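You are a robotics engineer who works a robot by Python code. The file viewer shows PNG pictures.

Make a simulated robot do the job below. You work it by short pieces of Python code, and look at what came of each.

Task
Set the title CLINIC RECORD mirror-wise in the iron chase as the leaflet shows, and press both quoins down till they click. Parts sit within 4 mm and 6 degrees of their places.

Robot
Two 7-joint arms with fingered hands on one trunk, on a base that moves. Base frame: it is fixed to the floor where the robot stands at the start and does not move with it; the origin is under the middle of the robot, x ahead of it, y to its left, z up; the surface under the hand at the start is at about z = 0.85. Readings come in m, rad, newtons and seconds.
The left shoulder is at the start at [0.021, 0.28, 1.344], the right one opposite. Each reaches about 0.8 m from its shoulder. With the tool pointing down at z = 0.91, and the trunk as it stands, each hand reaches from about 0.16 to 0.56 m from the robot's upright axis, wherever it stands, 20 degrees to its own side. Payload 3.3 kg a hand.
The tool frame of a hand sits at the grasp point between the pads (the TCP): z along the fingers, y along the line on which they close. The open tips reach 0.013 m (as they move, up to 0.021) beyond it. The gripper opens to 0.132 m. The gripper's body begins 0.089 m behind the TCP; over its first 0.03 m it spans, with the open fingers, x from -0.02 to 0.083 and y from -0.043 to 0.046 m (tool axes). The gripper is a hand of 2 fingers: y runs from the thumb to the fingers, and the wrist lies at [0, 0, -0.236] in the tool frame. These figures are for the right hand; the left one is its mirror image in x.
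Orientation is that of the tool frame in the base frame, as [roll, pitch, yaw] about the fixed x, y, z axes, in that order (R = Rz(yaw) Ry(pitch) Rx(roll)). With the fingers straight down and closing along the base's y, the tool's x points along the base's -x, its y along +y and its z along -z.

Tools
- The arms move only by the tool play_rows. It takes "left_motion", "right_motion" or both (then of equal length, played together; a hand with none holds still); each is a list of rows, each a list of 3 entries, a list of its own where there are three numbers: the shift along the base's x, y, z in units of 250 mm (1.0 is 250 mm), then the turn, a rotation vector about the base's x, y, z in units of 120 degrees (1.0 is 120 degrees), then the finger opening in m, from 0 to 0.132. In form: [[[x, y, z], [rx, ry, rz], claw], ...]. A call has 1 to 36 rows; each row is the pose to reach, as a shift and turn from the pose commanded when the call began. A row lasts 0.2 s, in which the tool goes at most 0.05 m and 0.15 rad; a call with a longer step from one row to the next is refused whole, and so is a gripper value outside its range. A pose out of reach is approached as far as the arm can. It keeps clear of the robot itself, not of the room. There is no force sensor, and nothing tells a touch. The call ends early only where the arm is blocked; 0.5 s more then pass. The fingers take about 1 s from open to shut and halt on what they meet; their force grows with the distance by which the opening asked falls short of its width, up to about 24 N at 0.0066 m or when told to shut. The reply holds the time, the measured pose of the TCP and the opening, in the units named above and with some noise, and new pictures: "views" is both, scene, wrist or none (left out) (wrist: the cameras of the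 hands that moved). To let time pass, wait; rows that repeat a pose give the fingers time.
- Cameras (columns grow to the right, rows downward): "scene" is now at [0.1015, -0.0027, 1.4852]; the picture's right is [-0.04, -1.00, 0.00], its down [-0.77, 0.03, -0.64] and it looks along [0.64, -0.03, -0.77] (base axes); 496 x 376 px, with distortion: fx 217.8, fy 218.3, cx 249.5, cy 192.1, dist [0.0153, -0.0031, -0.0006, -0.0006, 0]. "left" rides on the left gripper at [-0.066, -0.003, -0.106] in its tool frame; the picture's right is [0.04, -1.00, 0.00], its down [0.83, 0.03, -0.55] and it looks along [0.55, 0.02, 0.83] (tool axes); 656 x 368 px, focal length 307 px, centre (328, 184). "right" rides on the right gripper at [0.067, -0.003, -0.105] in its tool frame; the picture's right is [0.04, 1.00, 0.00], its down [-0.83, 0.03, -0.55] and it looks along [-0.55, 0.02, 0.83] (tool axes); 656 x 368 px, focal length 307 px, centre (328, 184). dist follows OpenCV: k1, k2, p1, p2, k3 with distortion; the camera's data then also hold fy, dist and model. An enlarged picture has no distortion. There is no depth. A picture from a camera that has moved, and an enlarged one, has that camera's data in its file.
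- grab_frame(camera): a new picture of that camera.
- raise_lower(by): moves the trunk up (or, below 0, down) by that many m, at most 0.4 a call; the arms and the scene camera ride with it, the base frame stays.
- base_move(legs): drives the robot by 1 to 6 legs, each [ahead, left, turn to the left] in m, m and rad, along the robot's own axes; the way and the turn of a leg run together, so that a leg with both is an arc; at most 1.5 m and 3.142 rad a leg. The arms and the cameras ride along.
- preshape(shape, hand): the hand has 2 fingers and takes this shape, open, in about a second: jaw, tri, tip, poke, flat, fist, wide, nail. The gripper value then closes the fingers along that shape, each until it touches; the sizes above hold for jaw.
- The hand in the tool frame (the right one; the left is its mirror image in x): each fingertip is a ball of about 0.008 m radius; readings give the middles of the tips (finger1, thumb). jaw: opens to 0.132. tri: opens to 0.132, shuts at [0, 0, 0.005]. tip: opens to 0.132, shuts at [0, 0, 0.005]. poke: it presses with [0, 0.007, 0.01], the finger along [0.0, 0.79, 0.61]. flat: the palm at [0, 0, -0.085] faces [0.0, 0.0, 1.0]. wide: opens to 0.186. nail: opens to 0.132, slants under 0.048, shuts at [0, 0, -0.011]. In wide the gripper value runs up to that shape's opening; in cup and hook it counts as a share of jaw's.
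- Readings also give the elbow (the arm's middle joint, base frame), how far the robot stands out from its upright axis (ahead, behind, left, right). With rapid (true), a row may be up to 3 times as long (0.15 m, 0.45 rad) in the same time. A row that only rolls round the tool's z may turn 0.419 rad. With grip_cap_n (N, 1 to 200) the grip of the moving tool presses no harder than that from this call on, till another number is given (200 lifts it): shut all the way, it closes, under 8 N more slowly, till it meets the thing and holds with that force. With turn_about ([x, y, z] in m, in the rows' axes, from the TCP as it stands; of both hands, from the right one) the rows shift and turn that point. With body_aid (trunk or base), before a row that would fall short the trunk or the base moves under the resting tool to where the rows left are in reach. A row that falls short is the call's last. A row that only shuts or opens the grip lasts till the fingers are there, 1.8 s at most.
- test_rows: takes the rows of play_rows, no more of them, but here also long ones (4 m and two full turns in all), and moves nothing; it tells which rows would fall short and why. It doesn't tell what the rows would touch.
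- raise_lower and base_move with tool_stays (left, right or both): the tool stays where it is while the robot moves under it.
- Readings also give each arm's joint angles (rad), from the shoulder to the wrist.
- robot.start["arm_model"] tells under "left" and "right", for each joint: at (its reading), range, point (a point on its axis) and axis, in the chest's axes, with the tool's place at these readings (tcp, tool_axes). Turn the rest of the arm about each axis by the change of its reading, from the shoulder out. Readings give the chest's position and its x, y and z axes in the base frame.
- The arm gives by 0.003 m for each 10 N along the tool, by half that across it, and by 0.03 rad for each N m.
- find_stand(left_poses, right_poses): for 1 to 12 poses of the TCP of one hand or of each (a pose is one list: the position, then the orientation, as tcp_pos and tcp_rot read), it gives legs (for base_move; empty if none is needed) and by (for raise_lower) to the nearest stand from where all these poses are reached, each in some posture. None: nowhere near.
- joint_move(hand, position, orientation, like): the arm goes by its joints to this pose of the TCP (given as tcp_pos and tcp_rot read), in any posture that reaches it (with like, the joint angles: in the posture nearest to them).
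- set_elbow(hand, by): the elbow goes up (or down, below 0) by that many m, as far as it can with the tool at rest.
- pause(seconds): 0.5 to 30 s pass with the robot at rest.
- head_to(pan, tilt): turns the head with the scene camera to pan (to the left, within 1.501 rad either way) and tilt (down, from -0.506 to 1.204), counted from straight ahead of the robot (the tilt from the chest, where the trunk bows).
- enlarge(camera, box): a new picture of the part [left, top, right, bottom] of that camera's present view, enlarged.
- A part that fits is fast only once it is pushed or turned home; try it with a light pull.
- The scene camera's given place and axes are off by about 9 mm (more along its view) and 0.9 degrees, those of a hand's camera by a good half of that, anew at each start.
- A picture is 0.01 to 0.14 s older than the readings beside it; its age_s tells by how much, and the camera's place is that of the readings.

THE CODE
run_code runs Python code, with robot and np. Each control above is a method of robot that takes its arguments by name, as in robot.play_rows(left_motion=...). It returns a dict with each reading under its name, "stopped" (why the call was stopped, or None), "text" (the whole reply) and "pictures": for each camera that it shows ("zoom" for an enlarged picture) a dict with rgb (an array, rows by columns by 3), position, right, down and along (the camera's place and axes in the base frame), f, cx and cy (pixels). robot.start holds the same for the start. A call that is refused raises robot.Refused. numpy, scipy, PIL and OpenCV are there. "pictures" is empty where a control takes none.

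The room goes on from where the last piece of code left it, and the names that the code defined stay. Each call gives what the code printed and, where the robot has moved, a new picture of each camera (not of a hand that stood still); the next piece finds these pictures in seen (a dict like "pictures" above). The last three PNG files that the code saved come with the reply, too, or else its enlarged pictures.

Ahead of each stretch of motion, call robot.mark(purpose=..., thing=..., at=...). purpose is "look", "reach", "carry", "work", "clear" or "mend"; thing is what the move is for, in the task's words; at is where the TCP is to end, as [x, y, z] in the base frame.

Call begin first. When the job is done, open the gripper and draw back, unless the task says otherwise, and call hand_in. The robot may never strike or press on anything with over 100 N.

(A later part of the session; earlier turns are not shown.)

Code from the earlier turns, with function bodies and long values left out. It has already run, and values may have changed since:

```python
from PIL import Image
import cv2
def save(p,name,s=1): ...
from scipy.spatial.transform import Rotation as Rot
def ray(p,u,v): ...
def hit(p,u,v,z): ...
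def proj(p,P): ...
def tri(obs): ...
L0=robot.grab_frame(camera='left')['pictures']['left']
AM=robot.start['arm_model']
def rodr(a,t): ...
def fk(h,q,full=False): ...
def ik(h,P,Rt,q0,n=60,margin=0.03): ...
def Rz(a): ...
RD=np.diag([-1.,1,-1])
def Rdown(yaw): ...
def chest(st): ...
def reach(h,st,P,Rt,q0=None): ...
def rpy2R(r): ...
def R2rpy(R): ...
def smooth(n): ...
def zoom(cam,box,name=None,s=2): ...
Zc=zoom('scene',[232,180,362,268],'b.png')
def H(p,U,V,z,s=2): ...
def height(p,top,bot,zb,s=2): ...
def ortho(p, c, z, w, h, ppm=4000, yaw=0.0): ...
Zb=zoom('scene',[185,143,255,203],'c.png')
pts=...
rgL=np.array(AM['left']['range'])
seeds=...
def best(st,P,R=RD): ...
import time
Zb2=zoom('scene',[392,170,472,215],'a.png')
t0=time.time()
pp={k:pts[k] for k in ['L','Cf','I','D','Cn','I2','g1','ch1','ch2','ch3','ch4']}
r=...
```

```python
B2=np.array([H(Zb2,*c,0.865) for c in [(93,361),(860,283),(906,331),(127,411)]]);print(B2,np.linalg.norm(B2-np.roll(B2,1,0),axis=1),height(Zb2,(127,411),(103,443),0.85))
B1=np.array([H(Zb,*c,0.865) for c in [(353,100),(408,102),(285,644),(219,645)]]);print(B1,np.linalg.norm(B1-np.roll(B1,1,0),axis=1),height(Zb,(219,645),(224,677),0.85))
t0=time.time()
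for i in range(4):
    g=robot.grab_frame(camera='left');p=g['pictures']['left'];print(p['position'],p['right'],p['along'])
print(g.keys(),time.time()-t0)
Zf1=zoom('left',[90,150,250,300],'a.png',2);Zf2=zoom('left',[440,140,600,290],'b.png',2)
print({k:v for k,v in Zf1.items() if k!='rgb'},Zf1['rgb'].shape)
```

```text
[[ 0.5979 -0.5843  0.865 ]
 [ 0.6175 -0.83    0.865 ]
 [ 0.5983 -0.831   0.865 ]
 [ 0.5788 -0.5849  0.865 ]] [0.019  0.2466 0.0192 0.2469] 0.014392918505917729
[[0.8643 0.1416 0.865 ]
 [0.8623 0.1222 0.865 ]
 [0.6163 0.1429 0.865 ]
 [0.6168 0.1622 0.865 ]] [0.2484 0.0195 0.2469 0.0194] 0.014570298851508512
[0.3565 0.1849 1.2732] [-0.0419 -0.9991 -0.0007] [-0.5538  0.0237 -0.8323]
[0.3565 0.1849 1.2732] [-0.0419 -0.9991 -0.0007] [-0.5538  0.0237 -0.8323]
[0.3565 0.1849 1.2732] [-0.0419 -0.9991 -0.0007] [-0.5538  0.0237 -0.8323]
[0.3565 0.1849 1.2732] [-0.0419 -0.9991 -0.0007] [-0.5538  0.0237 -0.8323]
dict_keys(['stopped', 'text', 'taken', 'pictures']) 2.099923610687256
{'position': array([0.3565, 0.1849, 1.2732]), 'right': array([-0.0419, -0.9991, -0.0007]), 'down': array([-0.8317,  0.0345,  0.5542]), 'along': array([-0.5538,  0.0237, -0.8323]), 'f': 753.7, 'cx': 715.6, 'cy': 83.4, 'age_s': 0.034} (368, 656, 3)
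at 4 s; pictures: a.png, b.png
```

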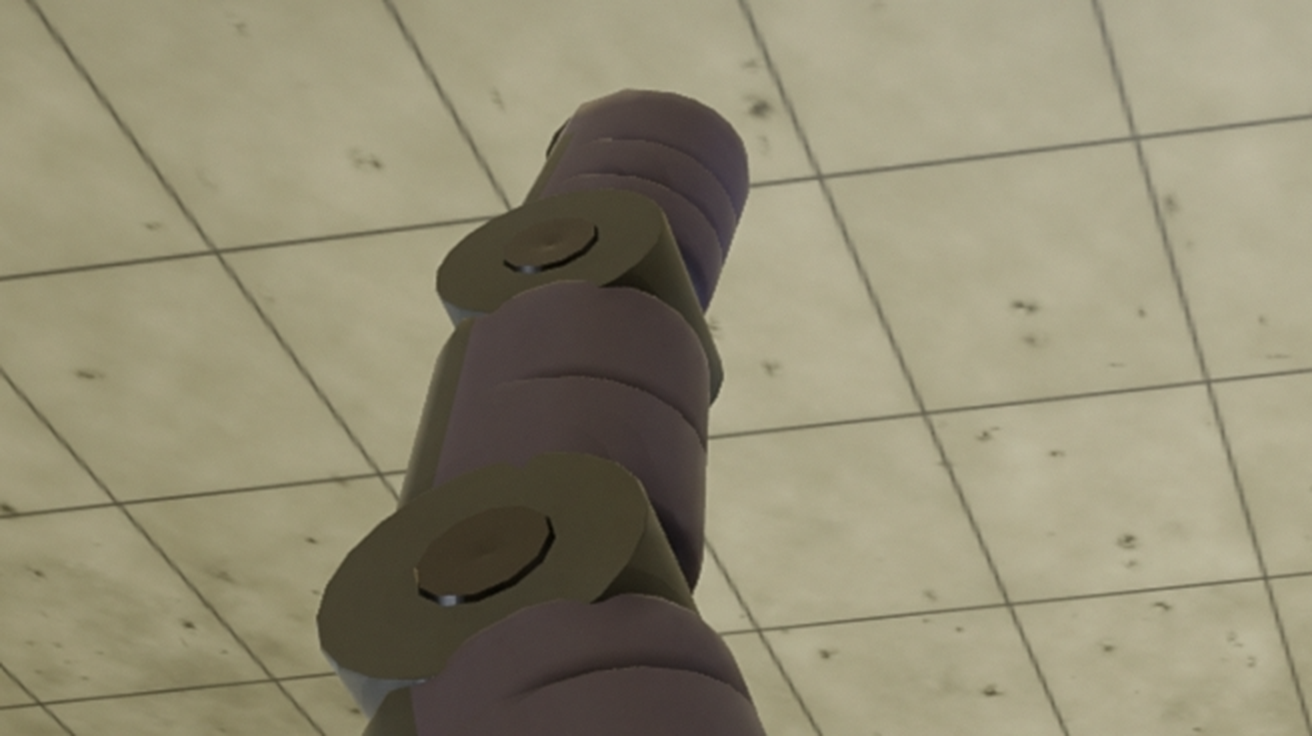

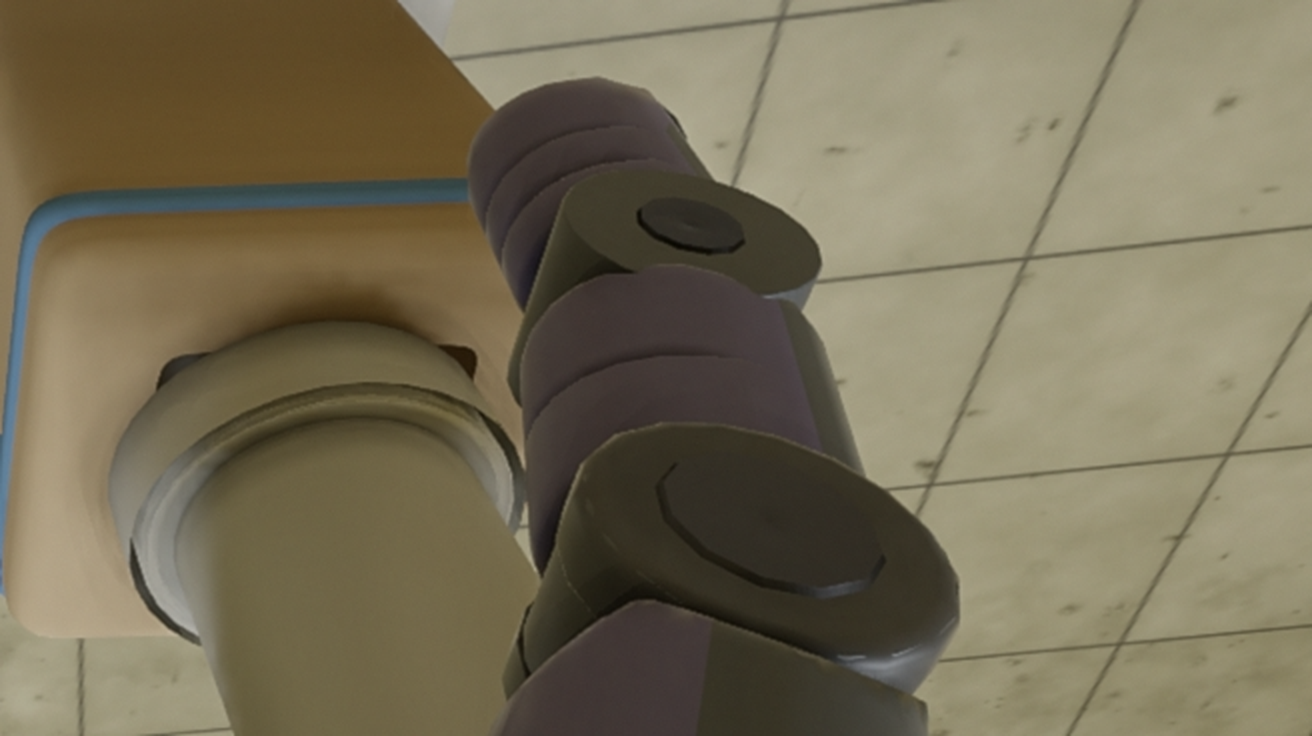

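```python
from scipy.ndimage import gaussian_filter1d, map_coordinates, gaussian_filter
rad=np.radians;deg=np.degrees
last=r
def Rof(psi,tilt=0,roll=0): return Rot.from_euler('ZYX',[psi,tilt,roll],degrees=True).as_matrix()@RD
def ang_of(R): return Rot.from_matrix(R@RD).as_euler('ZYX',degrees=True)
def cur():
    return np.array(last['left_tcp_pos']),rpy2R(last['left_tcp_rot'])
STATE={'psi':0.0,'w':0.132}
def curv():
    P,R=cur();a=ang_of(R);a[0]+=360*np.round((STATE['psi']-a[0])/360);STATE['psi']=a[0]
    return np.r_[P,a,STATE['w']]
def K(P=None,psi=None,tilt=None,roll=None,w=None,v=0.22,T=0): return dict(P=P,psi=psi,tilt=tilt,roll=roll,w=w,v=v,T=T)
def plan(keys,sig=0.13,wmax=39.0):
    s0=curv();S=[s0];dt=0.01;s=s0
    for k in keys:
        e=s.copy()
        if k['P'] is not None:e[:3]=k['P']
        for i,n in [(3,'psi'),(4,'tilt'),(5,'roll'),(6,'w')]:
            if k[n] is not None:e[i]=k[n]
        T=max(np.linalg.norm(e[:3]-s[:3])/k['v'],np.linalg.norm(e[3:6]-s[3:6])/wmax,abs(e[6]-s[6])/0.12,k['T'],dt)
        n=int(np.ceil(T/dt));S+=[s+(e-s)*(i+1)/n for i in range(n)];s=e
    pad=int(2*sig/dt);S=np.array([S[0]]*pad+S+[S[-1]]*pad)
    S=gaussian_filter1d(S,sig/dt,axis=0,mode='nearest',truncate=2.0)
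    cut=int(pad*0.6);S=S[cut:len(S)-cut];S[-1]=s
    n=int(np.ceil((len(S)-1)*dt/0.2));idx=np.round(np.arange(1,n+1)*(len(S)-1)/n).astype(int)
    return s0,S[idx]
def torows(s0,S):
    R0_=Rof(*s0[3:6]);rows=[]
    for s in S:
        rv=Rot.from_matrix(Rof(*s[3:6])@R0_.T).as_rotvec()
        rows.append([[float(x) for x in (s[:3]-s0[:3])/0.25],[float(x) for x in rv/rad(120)],float(np.clip(s[6],0,0.132))])
    return rows
def show(r=None):
    r=r or last;s=curv()
    print('t',r['clock'],'P',s[:3],'ang',s[3:6].round(2),'width',r['left_width'],'q',np.array(r['left_joint angles']).round(2),'stopped',r['stopped'])
def test(keys,**kw):
    s0,S=plan(keys,**kw);rows=torows(s0,S)
    if len(rows)>36: rows=[rows[i] for i in np.round(np.linspace(0,len(rows)-1,36)).astype(int)]
    t=robot.test_rows(left_motion=rows)['text'];print(len(S),'rows:',t.split('\n')[0]);return 'every row is in reach' in t
LOG=[]
def go(keys,purpose=None,thing=None,cap=None,force=False,**kw):
    global last
    if not test(keys,**kw) and not force: raise RuntimeError('not in reach')
    s0,S=plan(keys,**kw)
    if purpose: robot.mark(purpose=purpose,thing=thing,at=[float(x) for x in S[-1][:3]])
    while len(S):
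        part=S[:36];S=S[36:]
        a=dict(left_motion=torows(s0,part))
        if cap is not None:a['grip_cap_n']=cap
        last=robot.play_rows(**a);s0=part[-1];STATE['psi']=s0[3];STATE['w']=s0[6];LOG.append((s0,last))
        if last['stopped']: show();print(last['text']);raise RuntimeError('stopped')
    show();print('  off target',((curv()-s0)[:3]*1000).round(2),(curv()-s0)[3:6].round(2))
def grip(w,cap=None):
    global last
    a=dict(left_motion=[[[0,0,0],[0,0,0],float(w)]])
    if cap is not None:a['grip_cap_n']=cap
    last=robot.play_rows(**a);STATE['w']=w;show();print('  tips',last['left_fingertips'])
def hires(cam='left',k=3,tiles=None):
    w,h=656,368;img=np.zeros((h*k,w*k,3),np.uint8)
    for j in range(k):
        for i in range(k):
            if tiles is not None and (i,j) not in tiles: continue
            p=robot.enlarge(camera=cam,box=[i*w/k,j*h/k,(i+1)*w/k,(j+1)*h/k])['pictures']['zoom']
            assert abs(p['cx']-(328*k-i*w))<0.6 and abs(p['cy']-(184*k-j*h))<0.6,(p['cx'],p['cy'],p['f'],i,j)
            img[j*h:(j+1)*h,i*w:(i+1)*w]=p['rgb']
    o={n:np.array(p[n]) for n in ['position','right','down','along']};o.update(rgb=img,f=p['f'],cx=328.0*k,cy=184.0*k)
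    o['tcp']=cur();o['tips']=np.array(last['left_fingertips']);o['base']=last['robot x, y, heading']
    return o
def legs_to(x,y,hd):
    bx,by,bh=last['robot x, y, heading'];d=Rz(-hd)[:2,:2]@np.array([x-bx,y-by])
    L=[]
    if abs(hd-bh)>0.02:L.append([0,0,float(hd-bh)])
    else: d=Rz(-bh)[:2,:2]@np.array([x-bx,y-by])
    return L+[[float(d[0]),float(d[1]),0]]
V0=hires();print(V0['f'])
L=legs_to(0.155,-0.41,rad(-63));print(L)
robot.mark(purpose='reach',thing='wooden bar',at=[0.46,-0.58,1.17])
last=robot.base_move(legs=L);STATE['psi']=-63;print(last['text'])
V1=hires();save(V1,'a.png',0.7)
```

```text
Traceback (most recent call last):
  File "code19", line 76, in <module>
    V0=hires();print(V0['f'])
  File "code19", line 68, in hires
    o['tcp']=cur();o['tips']=np.array(last['left_fingertips']);o['base']=last['robot x, y, heading']
             ~~~^^
  File "code19", line 8, in cur
    return np.array(last['left_tcp_pos']),rpy2R(last['left_tcp_rot'])
                    ~~~~^^^^^^^^^^^^^^^^
IndexError: invalid index to scalar variable.
at 4 s; pictures: 057_zoom.png, 058_zoom.png, 059_zoom.png
```

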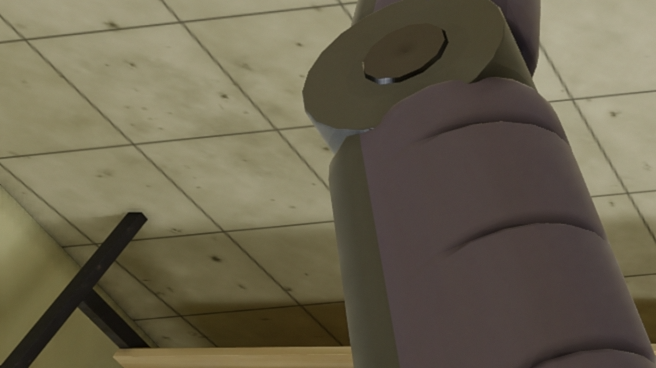

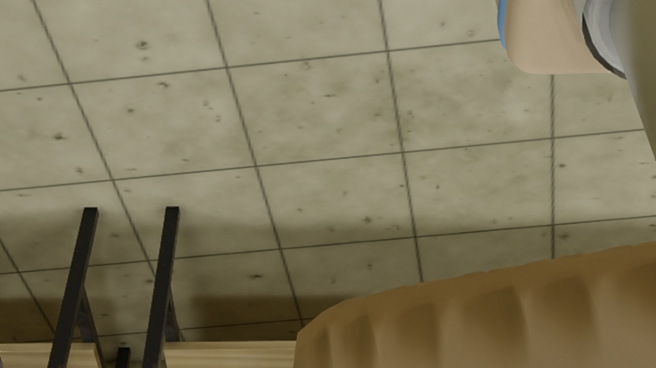

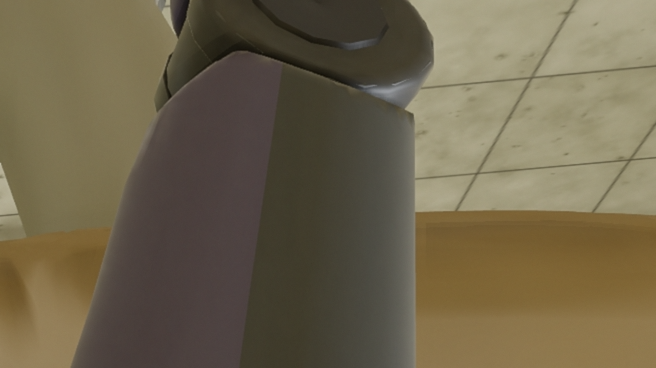

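```python
last={'left_tcp_pos':[0.2912,0.1867,1.1696],'left_tcp_rot':[-3.14,-0.002,3.141],'left_fingertips':[[0.0002,0.0737,0.0038],[0.0002,-0.0751,0.0049]],'robot x, y, heading':[-0.0001,-0.0015,0.004]}
V0=hires();print(V0['f'],'rear table leg',hit(V0,656+90,736+208,0))
L=legs_to(0.155,-0.41,rad(-63));print(L)
robot.mark(purpose='reach',thing='wooden bar',at=[0.46,-0.58,1.17])
last=robot.base_move(legs=L);STATE['psi']=-63;print(last['text'])
V1=hires();save(V1,'a.png',0.7)
```

```text
921.4 rear table leg [-1.5582  0.8178  0.    ]
[[0, 0, -1.1035574287564276], [0.4343900916405519, -0.04726000724198899, 0]]
clock: 10.3
left_tcp_pos: [0.4538, -0.5677, 1.1685]
left_tcp_rot: [3.141, 0.001, 2.054]
left_width: 0.1317
left_shape: jaw
left_fingertips: [[0.0002, 0.0737, 0.0038], [0.0002, -0.0751, 0.0049]]
left_joint angles: [2.274, 0.476, -1.855, 2.244, -1.213, 0.511, -1.368]
left_elbow: [0.6088, -0.4248, 1.5097]
right_tcp_pos: [-0.1707, -0.8221, 0.9819]
right_tcp_rot: [-3.141, 0.001, 1.184]
right_width: 0.1319
right_shape: jaw
right_fingertips: [[0.0003, 0.0739, 0.0048], [-0.0004, -0.073, 0.0044]]
right_joint angles: [1.927, 1.559, -2.194, 2.117, -1.335, -0.14, 1.412]
right_elbow: [-0.3291, -0.7117, 1.3396]
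trunk travel left (down, up): [-0.627, 0.134]
robot x, y, heading: [0.1525, -0.3986, -1.092]
stands out: [0.381, 0.305, 0.451, 0.636]
chest position: [0.1531, -0.4006, 1.3457]
chest axes: [[0.4654, -0.8851, -0.005], [0.8851, 0.4654, 0.0016], [0.0009, -0.0051, 1.0]]
head pan, tilt: [-0.044, 0.871]
at 10 s; pictures: scene, right, left, a.png
```

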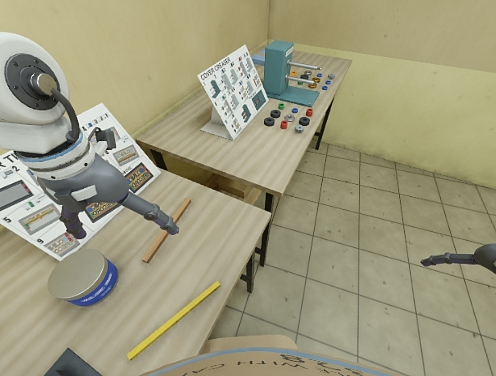

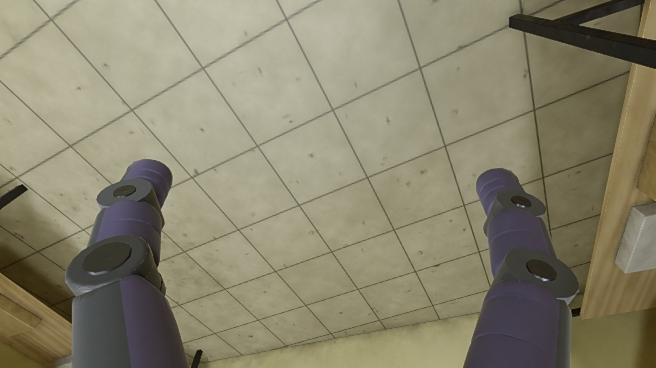

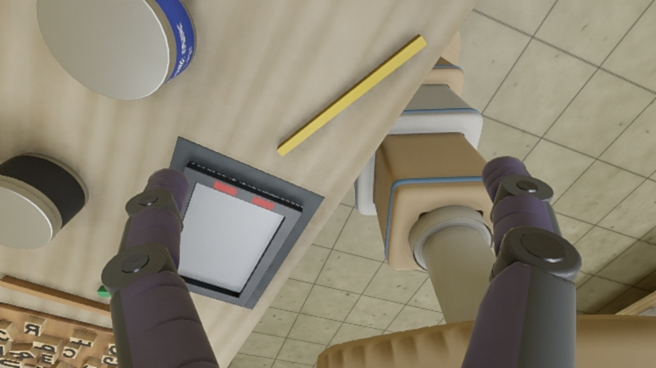

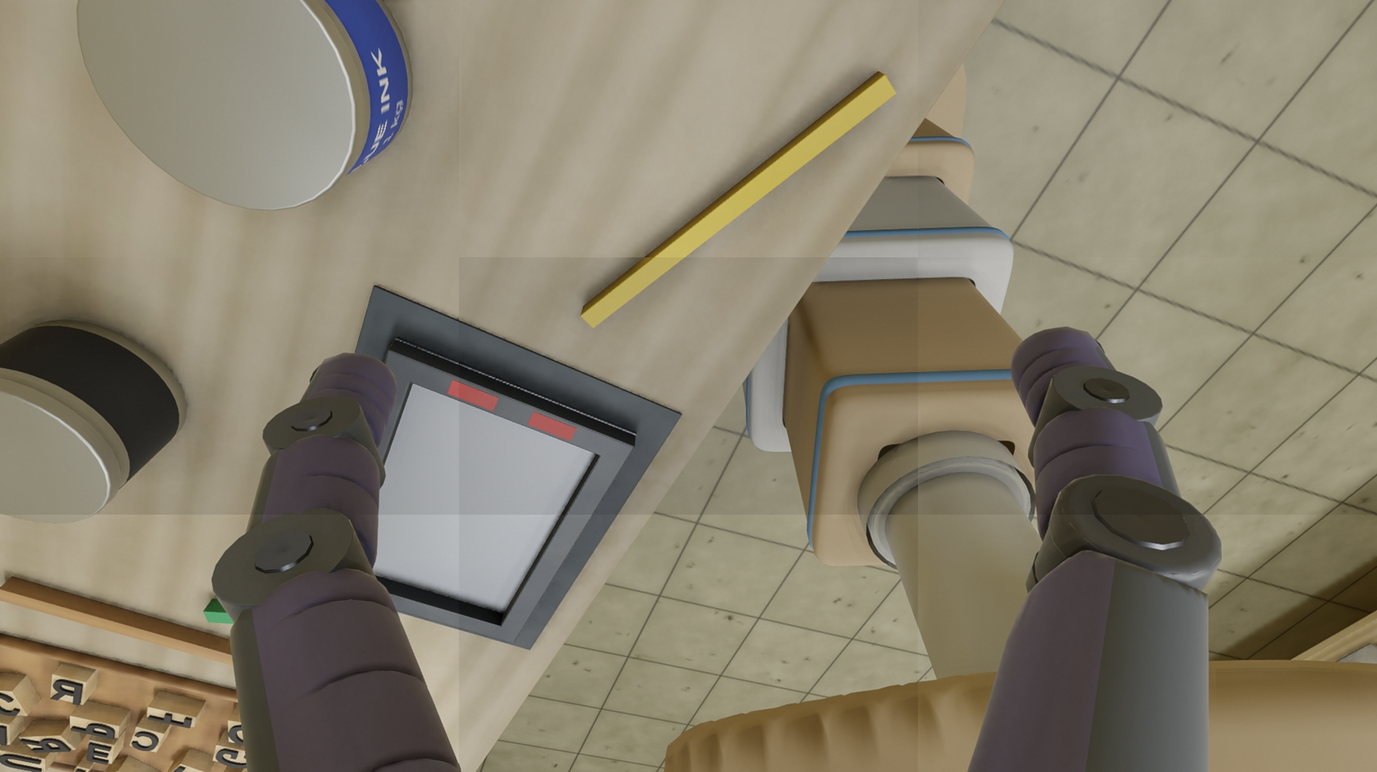

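```python
_h=hires
def hires(cam='left',k=3,tiles=None):
    o=_h(cam,k,tiles);b=robot.grab_frame(camera=cam)['pictures'][cam]['rgb'].astype(np.float32)
    B=cv2.resize(b,None,fx=k,fy=k,interpolation=cv2.INTER_LINEAR);img=o['rgb'].astype(np.float32)
    for j in range(k):
        for i in range(k):
            sl=(slice(j*368,(j+1)*368),slice(i*656,(i+1)*656));m=img[sl].mean((0,1))
            if m.min()>0: img[sl]*=B[sl].mean((0,1))/m
    o['rgb']=np.clip(img,0,255).astype(np.uint8);return o
for a,b in [((375,286),(786,146)),((682,413),(957,628)),((531,650),(52,644)),((600,455),(803,497)),((501,624),(185,510)),((412,383),(711,198))]:
    print(tri([(V1,a[0]/.7,a[1]/.7),(Zc,b[0]/2,b[1]/2)]),hit(V1,a[0]/.7,a[1]/.7,0.85 if a[0] in(375,682,531) else 0.867),H(Zc,*b,0.85 if a[0] in(375,682,531) else 0.867))
Zs=zoom('scene',[120,185,215,275],'a.png')
Zl2=zoom('scene',[75,165,155,226],'b.png')
```

```text
(array([ 0.6034, -0.3507,  0.8509]), [np.float64(0.0038655589063419492), np.float64(0.003865558906341975)]) [ 0.6    -0.3527  0.85  ] [ 0.6087 -0.3508  0.85  ]
(array([ 0.3568, -0.3454,  0.852 ]), [np.float64(0.002440397328658987), np.float64(0.002440397328658818)]) [ 0.3541 -0.3454  0.85  ] [ 0.3598 -0.3453  0.85  ]
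(array([0.3683, 0.0148, 0.8489]), [np.float64(0.0015294589969767041), np.float64(0.0015294589969765849)]) [0.3675 0.0117 0.85  ] [0.3694 0.0154 0.85  ]
(array([ 0.4052, -0.2921,  0.8724]), [np.float64(0.003047234934267266), np.float64(0.003047234934267271)]) [ 0.4017 -0.2896  0.867 ] [ 0.4109 -0.2935  0.867 ]
(array([ 0.4141, -0.0408,  0.8674]), [np.float64(0.002077624299228193), np.float64(0.002077624299228227)]) [ 0.4124 -0.0422  0.867 ] [ 0.4165 -0.0401  0.867 ]
(array([ 0.5577, -0.2955,  0.8716]), [np.float64(0.003737551559441662), np.float64(0.003737551559441648)]) [ 0.5552 -0.2944  0.867 ] [ 0.5655 -0.2971  0.867 ]
at 10 s; pictures: a.png, b.png
```

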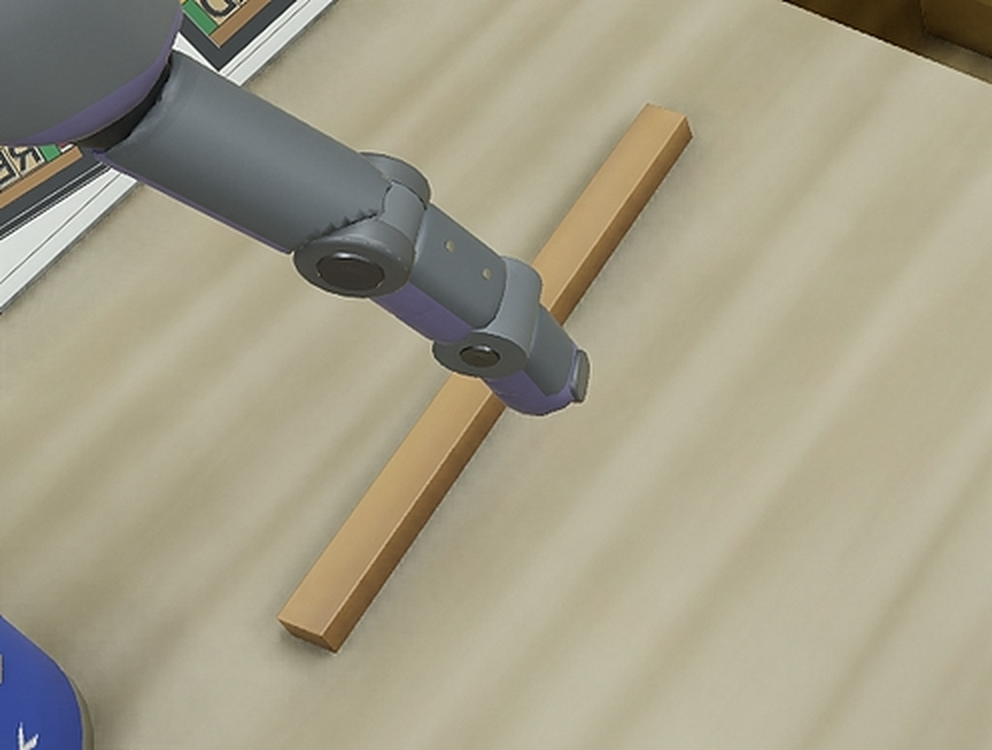

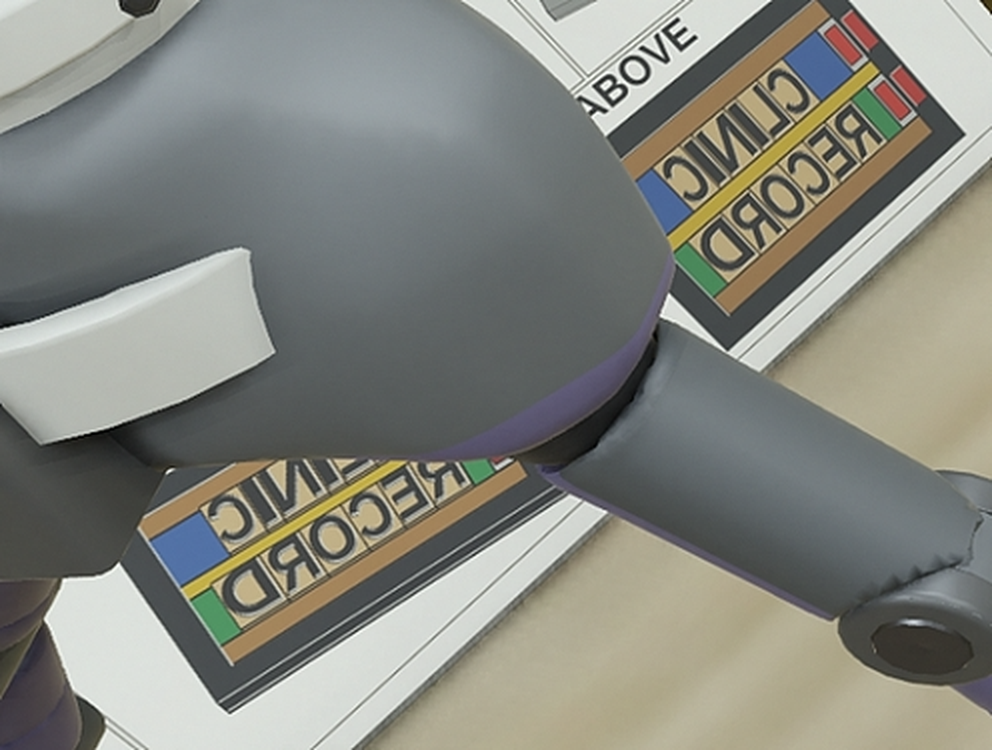

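```python
Bs=np.array([H(Zs,*c,0.865) for c in [(278,620),(649,103),(684,116),(321,634)]]);print(Bs,Bs.mean(0),B2.mean(0),deg(np.arctan2(*(Bs[1]+Bs[2]-Bs[0]-Bs[3])[1::-1])))
c=Bs.mean(0)
print(test([K([0.57,-0.68,1.0],psi=45,w=0.06),K([c[0],c[1],0.915],psi=94,w=0.04),K([c[0],c[1],0.857])]))
go([K([0.57,-0.68,1.0],psi=45,w=0.06)],'reach','wooden bar')
V2=hires();save(V2,'a.png',0.7)
go([K([c[0],c[1],0.915],psi=94,w=0.04)],'reach','wooden bar')
V3=hires();save(V3,'b.png',0.7)
```

```text
[[ 0.595  -0.5895  0.865 ]
 [ 0.6152 -0.8386  0.865 ]
 [ 0.5971 -0.8391  0.865 ]
 [ 0.5776 -0.592   0.865 ]] [ 0.5962 -0.7148  0.865 ] [ 0.5981 -0.7076  0.865 ] -85.42351251744499
23 rows: every row is in reach
True
15 rows: every row is in reach
t 14.6 P [ 0.5704 -0.6783  1.0022] ang [45.13  0.17 -0.09] width 0.0595 q [ 1.73  0.4  -2.03  1.44 -1.19  0.19 -0.23] stopped None
  off target [0.4 1.7 2.2] [ 0.13  0.23 -0.13]
8 rows: every row is in reach
t 16.7 P [ 0.5957 -0.7164  0.9133] ang [94.    0.11  0.21] width 0.0391 q [ 1.44  0.2  -1.99  0.8  -1.15  0.21  0.26] stopped None
  off target [-0.54 -1.56 -1.7 ] [-0.   -0.06  0.3 ]
at 17 s; pictures: scene, left, a.png, b.png
```

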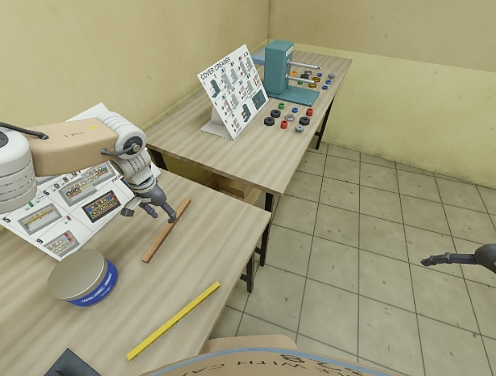

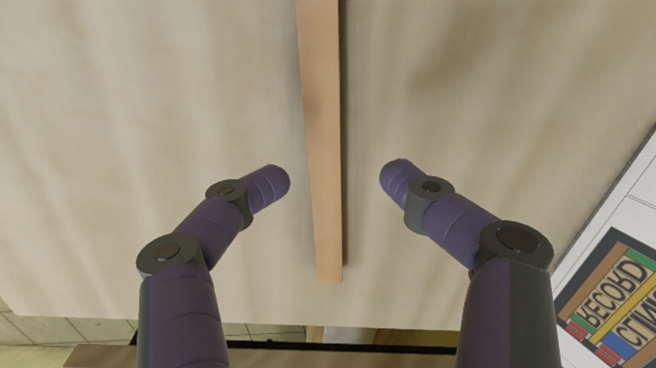

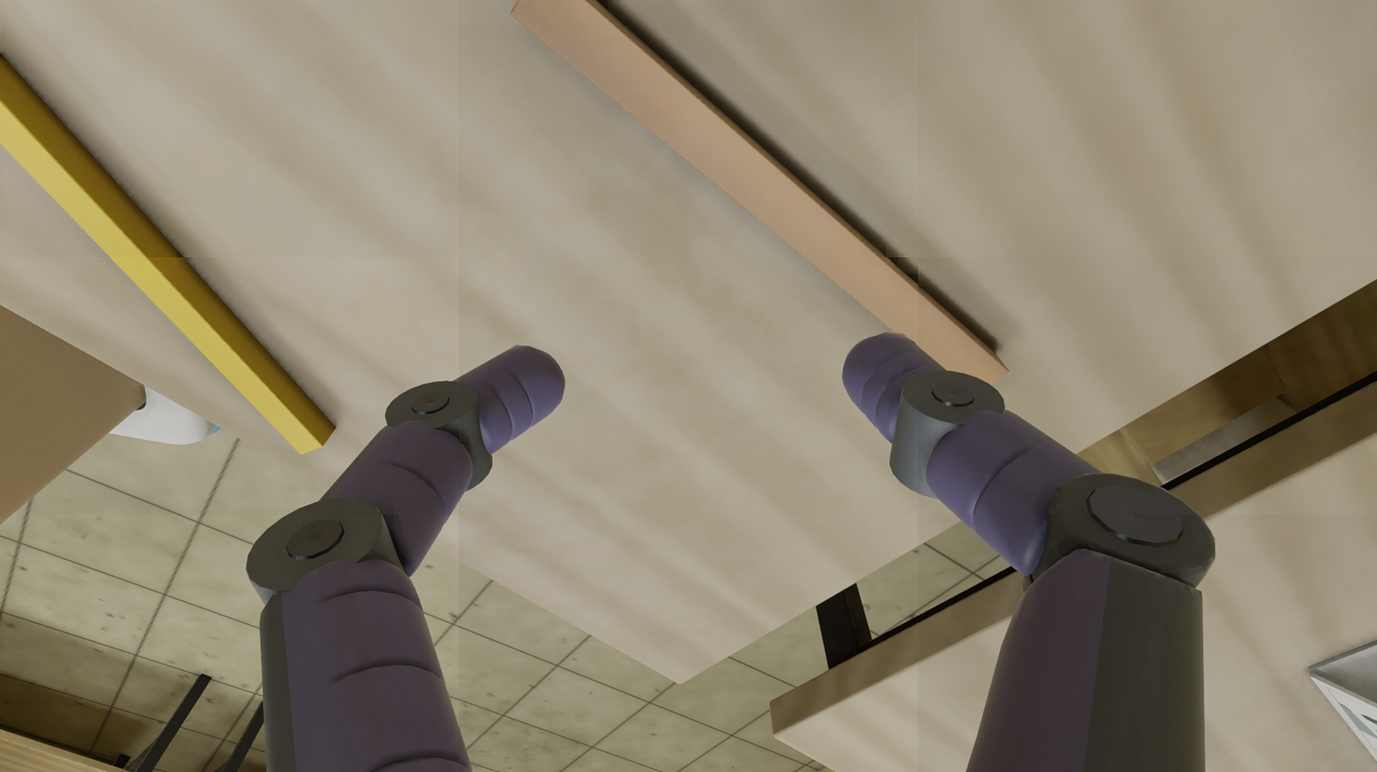

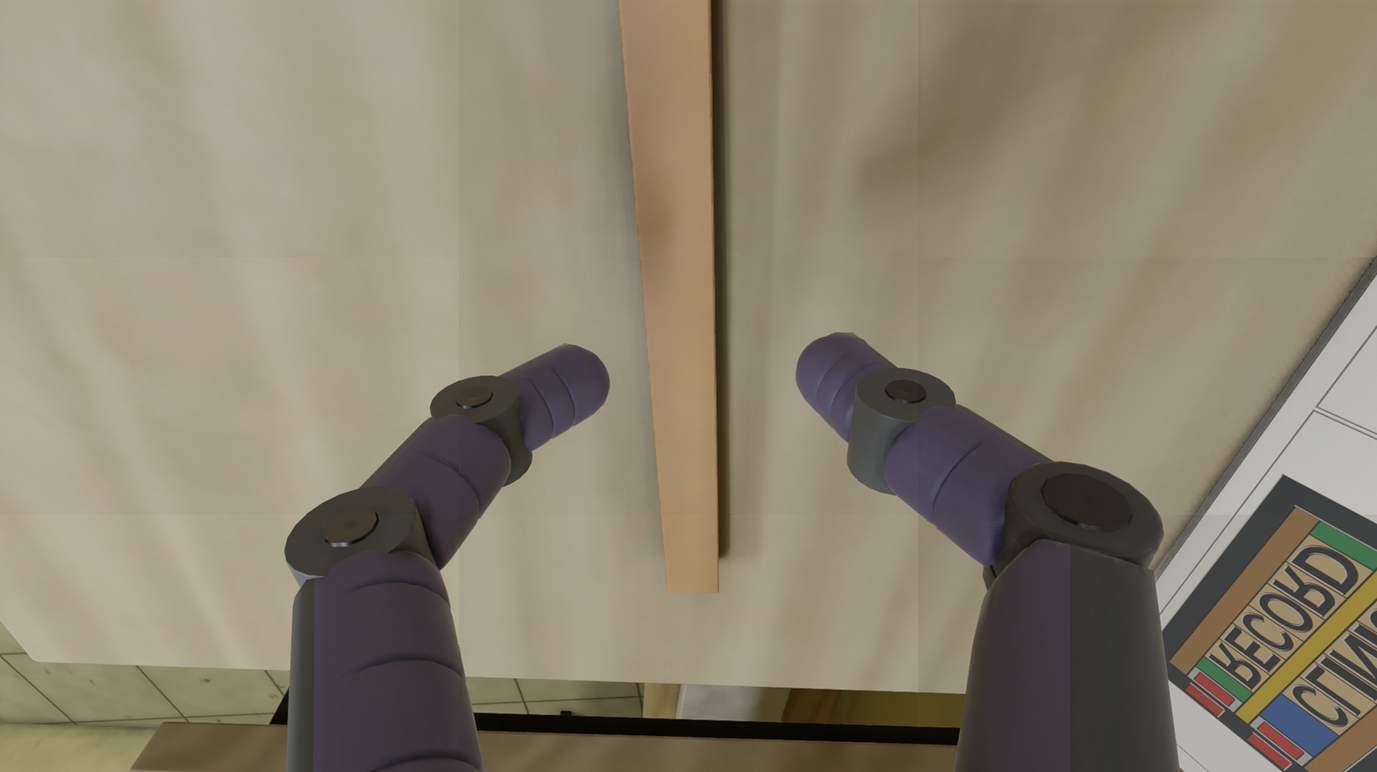

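```python
def camR(V): return np.array([V['right'],V['down'],V['along']]).T
for V in [V0,V1,V2,V3]:
    P,R=V['tcp'];print(R.T@(V['position']-P),(R.T@camR(V)).T.ravel(),V['tips'].ravel(),V['base'])
print(R.T@(L0['position']-P) if 0 else '')
P,R=np.array(robot.start['left_tcp_pos']),rpy2R(robot.start['left_tcp_rot']);print(R.T@(L0['position']-P),(R.T@camR(L0)).T.ravel())
print(last['text'])
print(seen['left']['position'],V3['position'])
def crops(items,name,r=40,s=4,cols=4):
    tiles=[]
    for V,u,v in items:
        u,v=int(u),int(v);im=cv2.copyMakeBorder(V['rgb'].astype(np.uint8),r,r,r,r,cv2.BORDER_CONSTANT)[v:v+2*r,u:u+2*r]
        im=cv2.resize(im,None,fx=s,fy=s,interpolation=cv2.INTER_CUBIC).copy()
        cv2.putText(im,f'{u-r},{v-r}',(4,16),0,0.5,(255,0,0),1);tiles.append(im)
    while len(tiles)%cols:tiles.append(tiles[0]*0)
    Image.fromarray(np.vstack([np.hstack(tiles[i:i+cols]) for i in range(0,len(tiles),cols)])).save(name)
crops([(V1,886/.7,82/.7),(V1,588/.7,318/.7),(V2,318/.7,440/.7),(V2,1000/.7,365/.7),(V2,520/.7,15/.7),(V3,667/.7,592/.7),(V3,718/.7,592/.7),(V2,680/.7,680/.7),(V3,33/.7,658/.7),(V2,775/.7,720/.7),(V3,146/.7,748/.7)],'a.png')
```

```text
[-0.0651 -0.0019 -0.1037] [ 0.0413 -0.9991  0.0024  0.8328  0.0331 -0.5526  0.5521  0.0247  0.8334] [ 0.0002  0.0737  0.0038  0.0002 -0.0751  0.0049] [-0.0001, -0.0015, 0.004]
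[-0.064  -0.0024 -0.1056] [ 0.0393 -0.9993 -0.001   0.8319  0.0333 -0.5539  0.5534  0.021   0.8326] [ 0.0002  0.0737  0.0038  0.0002 -0.0751  0.0049] [0.1525, -0.3986, -1.092]
[-0.0667 -0.0024 -0.1056] [ 0.0423 -0.9991  0.      0.8331  0.0352 -0.5521  0.5515  0.0233  0.8338] [-0.0002  0.0374  0.0043 -0.0002 -0.0374  0.0039] [0.1524, -0.3983, -1.092]
[-0.0663 -0.002  -0.1062] [ 0.0403 -0.9992 -0.0001  0.8343  0.0337 -0.5501  0.5497  0.022   0.8351] [ 0.0001  0.0278  0.0051  0.0001 -0.0282  0.0042] [0.1524, -0.3983, -1.092]

[-0.0643 -0.0024 -0.1045] [ 0.0395 -0.9992  0.0003  0.8328  0.0328 -0.5526  0.5521  0.0221  0.8335]
clock: 16.7
left_tcp_pos: [0.5957, -0.7164, 0.9133]
left_tcp_rot: [3.138, -0.002, -1.501]
left_width: 0.0391
left_shape: jaw
left_fingertips: [[0.0001, 0.0278, 0.0051], [0.0001, -0.0282, 0.0042]]
left_joint angles: [1.442, 0.202, -1.988, 0.803, -1.148, 0.206, 0.258]
left_elbow: [0.5744, -0.5266, 1.2948]
right_tcp_pos: [-0.1703, -0.8217, 0.9815]
right_tcp_rot: [-3.139, -0.001, 1.184]
right_width: 0.1319
right_shape: jaw
right_fingertips: [[0.0003, 0.0739, 0.0048], [-0.0004, -0.073, 0.0044]]
right_joint angles: [1.929, 1.562, -2.192, 2.121, -1.34, -0.14, 1.414]
right_elbow: [-0.3311, -0.7071, 1.3385]
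left joints allow a turn about the tool's z of: [3.665, -3.316]
trunk travel left (down, up): [-0.627, 0.134]
robot x, y, heading: [0.1524, -0.3983, -1.092]
stands out: [0.538, 0.305, 0.386, 0.636]
chest position: [0.1537, -0.4025, 1.3437]
chest axes: [[0.4654, -0.8851, -0.0065], [0.8851, 0.4654, 0.0015], [0.0017, -0.0065, 1.0]]
head pan, tilt: [-0.044, 0.871]
[ 0.5934 -0.6499  1.0194] [ 0.5934 -0.6499  1.0194]
at 17 s; pictures: a.png
```

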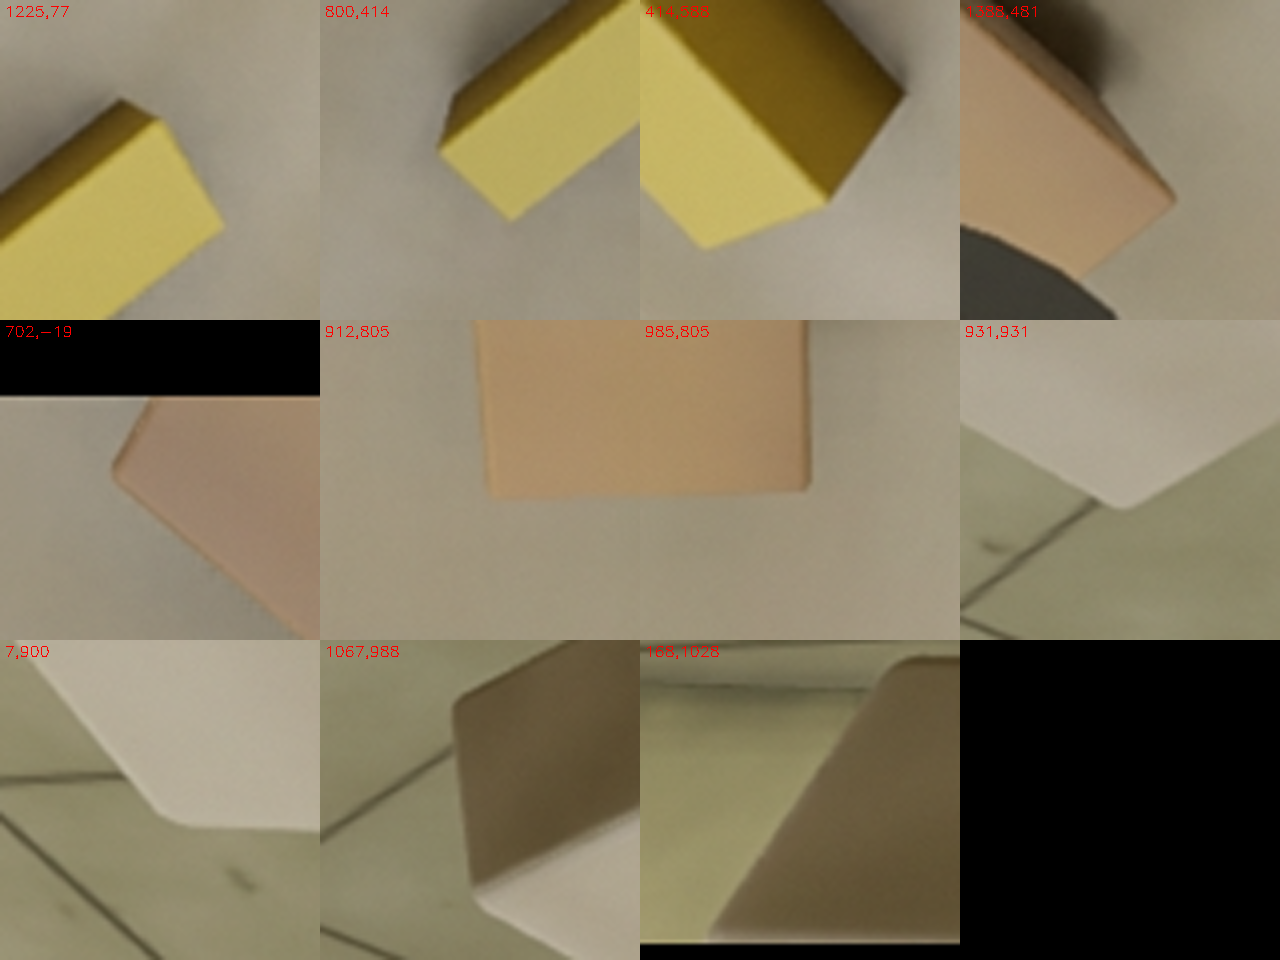

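```python
Vs=[V0,V1,V2,V3]
Rm=Rot.from_matrix([V['tcp'][1].T@camR(V) for V in Vs]+[rpy2R(robot.start['left_tcp_rot']).T@camR(L0)]).mean().as_matrix()
mm=np.array([-0.0656,-0.0026,-0.1055]);print(Rm.T)
def tcp_of(V):
    R=Rot.from_matrix(camR(V)).as_matrix()@Rm.T;return V['position']-R@mm,R
for V in Vs: P,R=tcp_of(V);print(P,ang_of(R).round(3),V['tcp'][0],ang_of(V['tcp'][1]).round(3))
print((tcp_of(V2)[0]-tcp_of(V1)[0]-(np.array([0.57,-0.68,1.0])-V1['tcp'][0]))*1000,(tcp_of(V3)[0]-tcp_of(V2)[0]-(np.array([c[0],c[1],0.915])-V2['tcp'][0]))*1000)
def cp(o,U,Vv,cell): return o[0]+(U-320*cell[0])/4,o[1]+(Vv-320*cell[1])/4
y1a=cp((1225,77),160,117,(0,0));y1b=cp((1225,77),225,226,(0,0));y1c=cp((1225,77),122,98,(0,0))
y2a=cp((414,588),829,203,(2,0));y2b=cp((414,588),705,251,(2,0));y2c=cp((414,588),907,92,(2,0))
for a,b in [(y1a,y2a),(y1b,y2b),(y1c,y2c)]: print(tri([(V1,*a),(V2,*b)]))
b2=cp((1388,481),1178,200,(3,0));b3=cp((985,805),811,491,(2,1));b3l=cp((912,805),488,499,(1,1));b2e=cp((702,-19),110,472,(0,1))
print(tri([(V2,*b2),(V3,*b3)]))
print(tri([(V2,*cp((931,931),1124,514,(3,1))),(V3,*cp((7,900),167,825,(0,2)))]))
print(tri([(V2,*cp((1067,988),474,895,(1,2))),(V3,*cp((168,1028),703,941,(2,2)))]))
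print(hit(V3,*b3,0.865),hit(V3,*b3l,0.865),hit(V2,*b2,0.865),hit(V2,*b2e,0.865),hit(V3,619/.7,0,0.865),hit(V3,711/.7,0,0.865))
for V in Vs: print(proj(V,V['tips']@tcp_of(V)[1].T+tcp_of(V)[0]).round(0))
it=[]
for V in [V2,V3]:
    for u,v in proj(V,V['tips']@tcp_of(V)[1].T+tcp_of(V)[0]): it.append((V,u,v))
crops(it,'a.png',r=100,s=2,cols=4)
```

```text
[[ 0.0405 -0.9992  0.0003]
 [ 0.833   0.0336 -0.5523]
 [ 0.5518  0.0226  0.8337]]
[0.2907 0.1876 1.1679] [-0.077  0.136  0.025] [0.2912 0.1867 1.1696] [-0.034  0.115 -0.091]
[ 0.4529 -0.5661  1.1688] [-62.245   0.056  -0.036] [ 0.4538 -0.5677  1.1685] [-62.314  -0.057   0.034]
[ 0.571  -0.6773  1.0023] [45.026  0.158 -0.109] [ 0.5704 -0.6783  1.0022] [45.126  0.172 -0.091]
[ 0.5951 -0.7155  0.9139] [94.015 -0.029  0.176] [ 0.5957 -0.7164  0.9133] [93.999  0.115  0.206]
[1.8878 1.0597 2.0131] [-1.7993 -1.6348 -1.2008]
(array([ 0.3549, -0.6302,  0.8646]), [np.float64(0.006357220992942029), np.float64(0.006357220992941763)])
(array([ 0.343 , -0.6247,  0.8648]), [np.float64(0.006428075851641666), np.float64(0.006428075851641208)])
(array([ 0.3548, -0.6299,  0.8494]), [np.float64(0.006343103097740433), np.float64(0.006343103097740294)])
(array([ 0.6065, -0.8311,  0.8757]), [np.float64(0.0026508575517849046), np.float64(0.0026508575517849736)])
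(array([ 0.3094, -0.9151,  0.8506]), [np.float64(0.002977068201060579), np.float64(0.002977068201060534)])
(array([ 0.3118, -1.0063,  0.8534]), [np.float64(0.003003581029340136), np.float64(0.003003581029340197)])
[ 0.6097 -0.8421  0.865 ] [ 0.5909 -0.8436  0.865 ] [ 0.6035 -0.8422  0.865 ] [ 0.5689 -0.6004  0.865 ] [ 0.5787 -0.6573  0.865 ] [ 0.5976 -0.6567  0.865 ]
[[ 459.  531.]
 [1530.  490.]]
[[ 459.  531.]
 [1530.  489.]]
[[ 717.  517.]
 [1257.  500.]]
[[ 787.  514.]
 [1189.  503.]]
at 17 s; pictures: a.png
```

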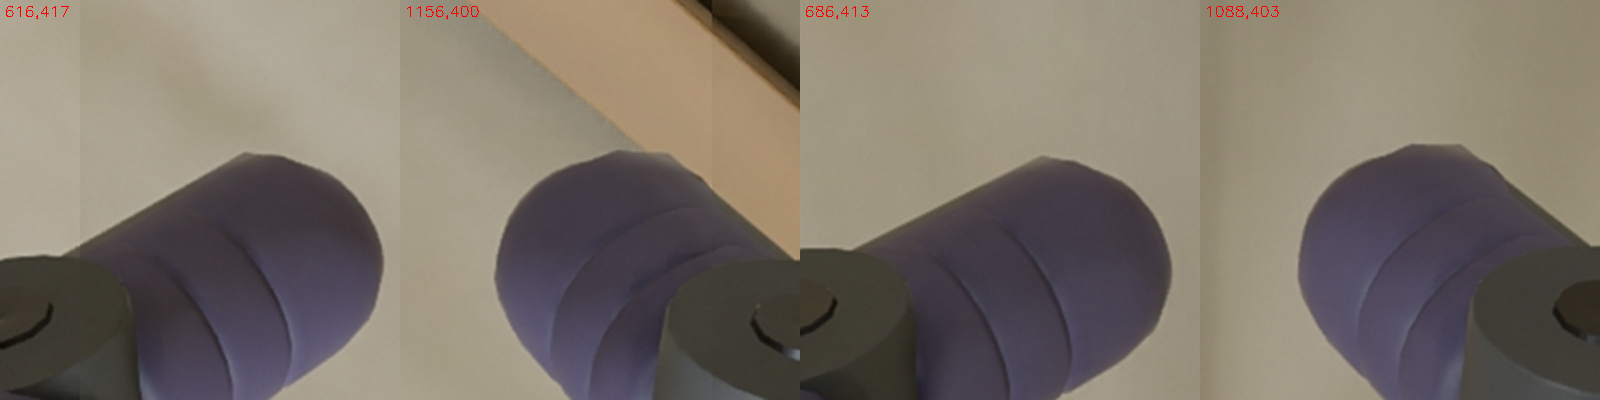

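```python
cr=[(118,113),(285,88),(451,64),(213,270),(352,250),(497,230),(287,388),(410,371),(536,356),(965,165),(1133,142),(1096,290),(1245,268)]
for u,v in cr: print(hit(L0,u/2,v/2,0)[:2],end=' ')
Image.fromarray(np.hstack([ortho(V0,(-0.3,0.2),0,2.4,2.0,300),ortho(V1,(-0.3,-0.4),0,2.4,2.0,300)])).save('a.png')
Image.fromarray(np.hstack([ortho(V2,(-0.6,-1.6),0,2.4,2.4,300),ortho(V3,(-0.2,-2.2),0,2.4,2.4,300)])).save('b.png')
```

```text
[0.1491 1.2407] [0.1801 0.8996] [0.2083 0.5743] [-0.1846  1.2019] [-0.1502  0.8754] [-0.1175  0.5479] [-0.5122  1.1572] [-0.4737  0.8319] [-0.4426  0.5115] [-0.0189 -0.432 ] [ 0.0132 -0.7578] [-0.3172 -0.8009] [-0.2754 -1.117 ]
at 17 s; pictures: a.png, b.png
```

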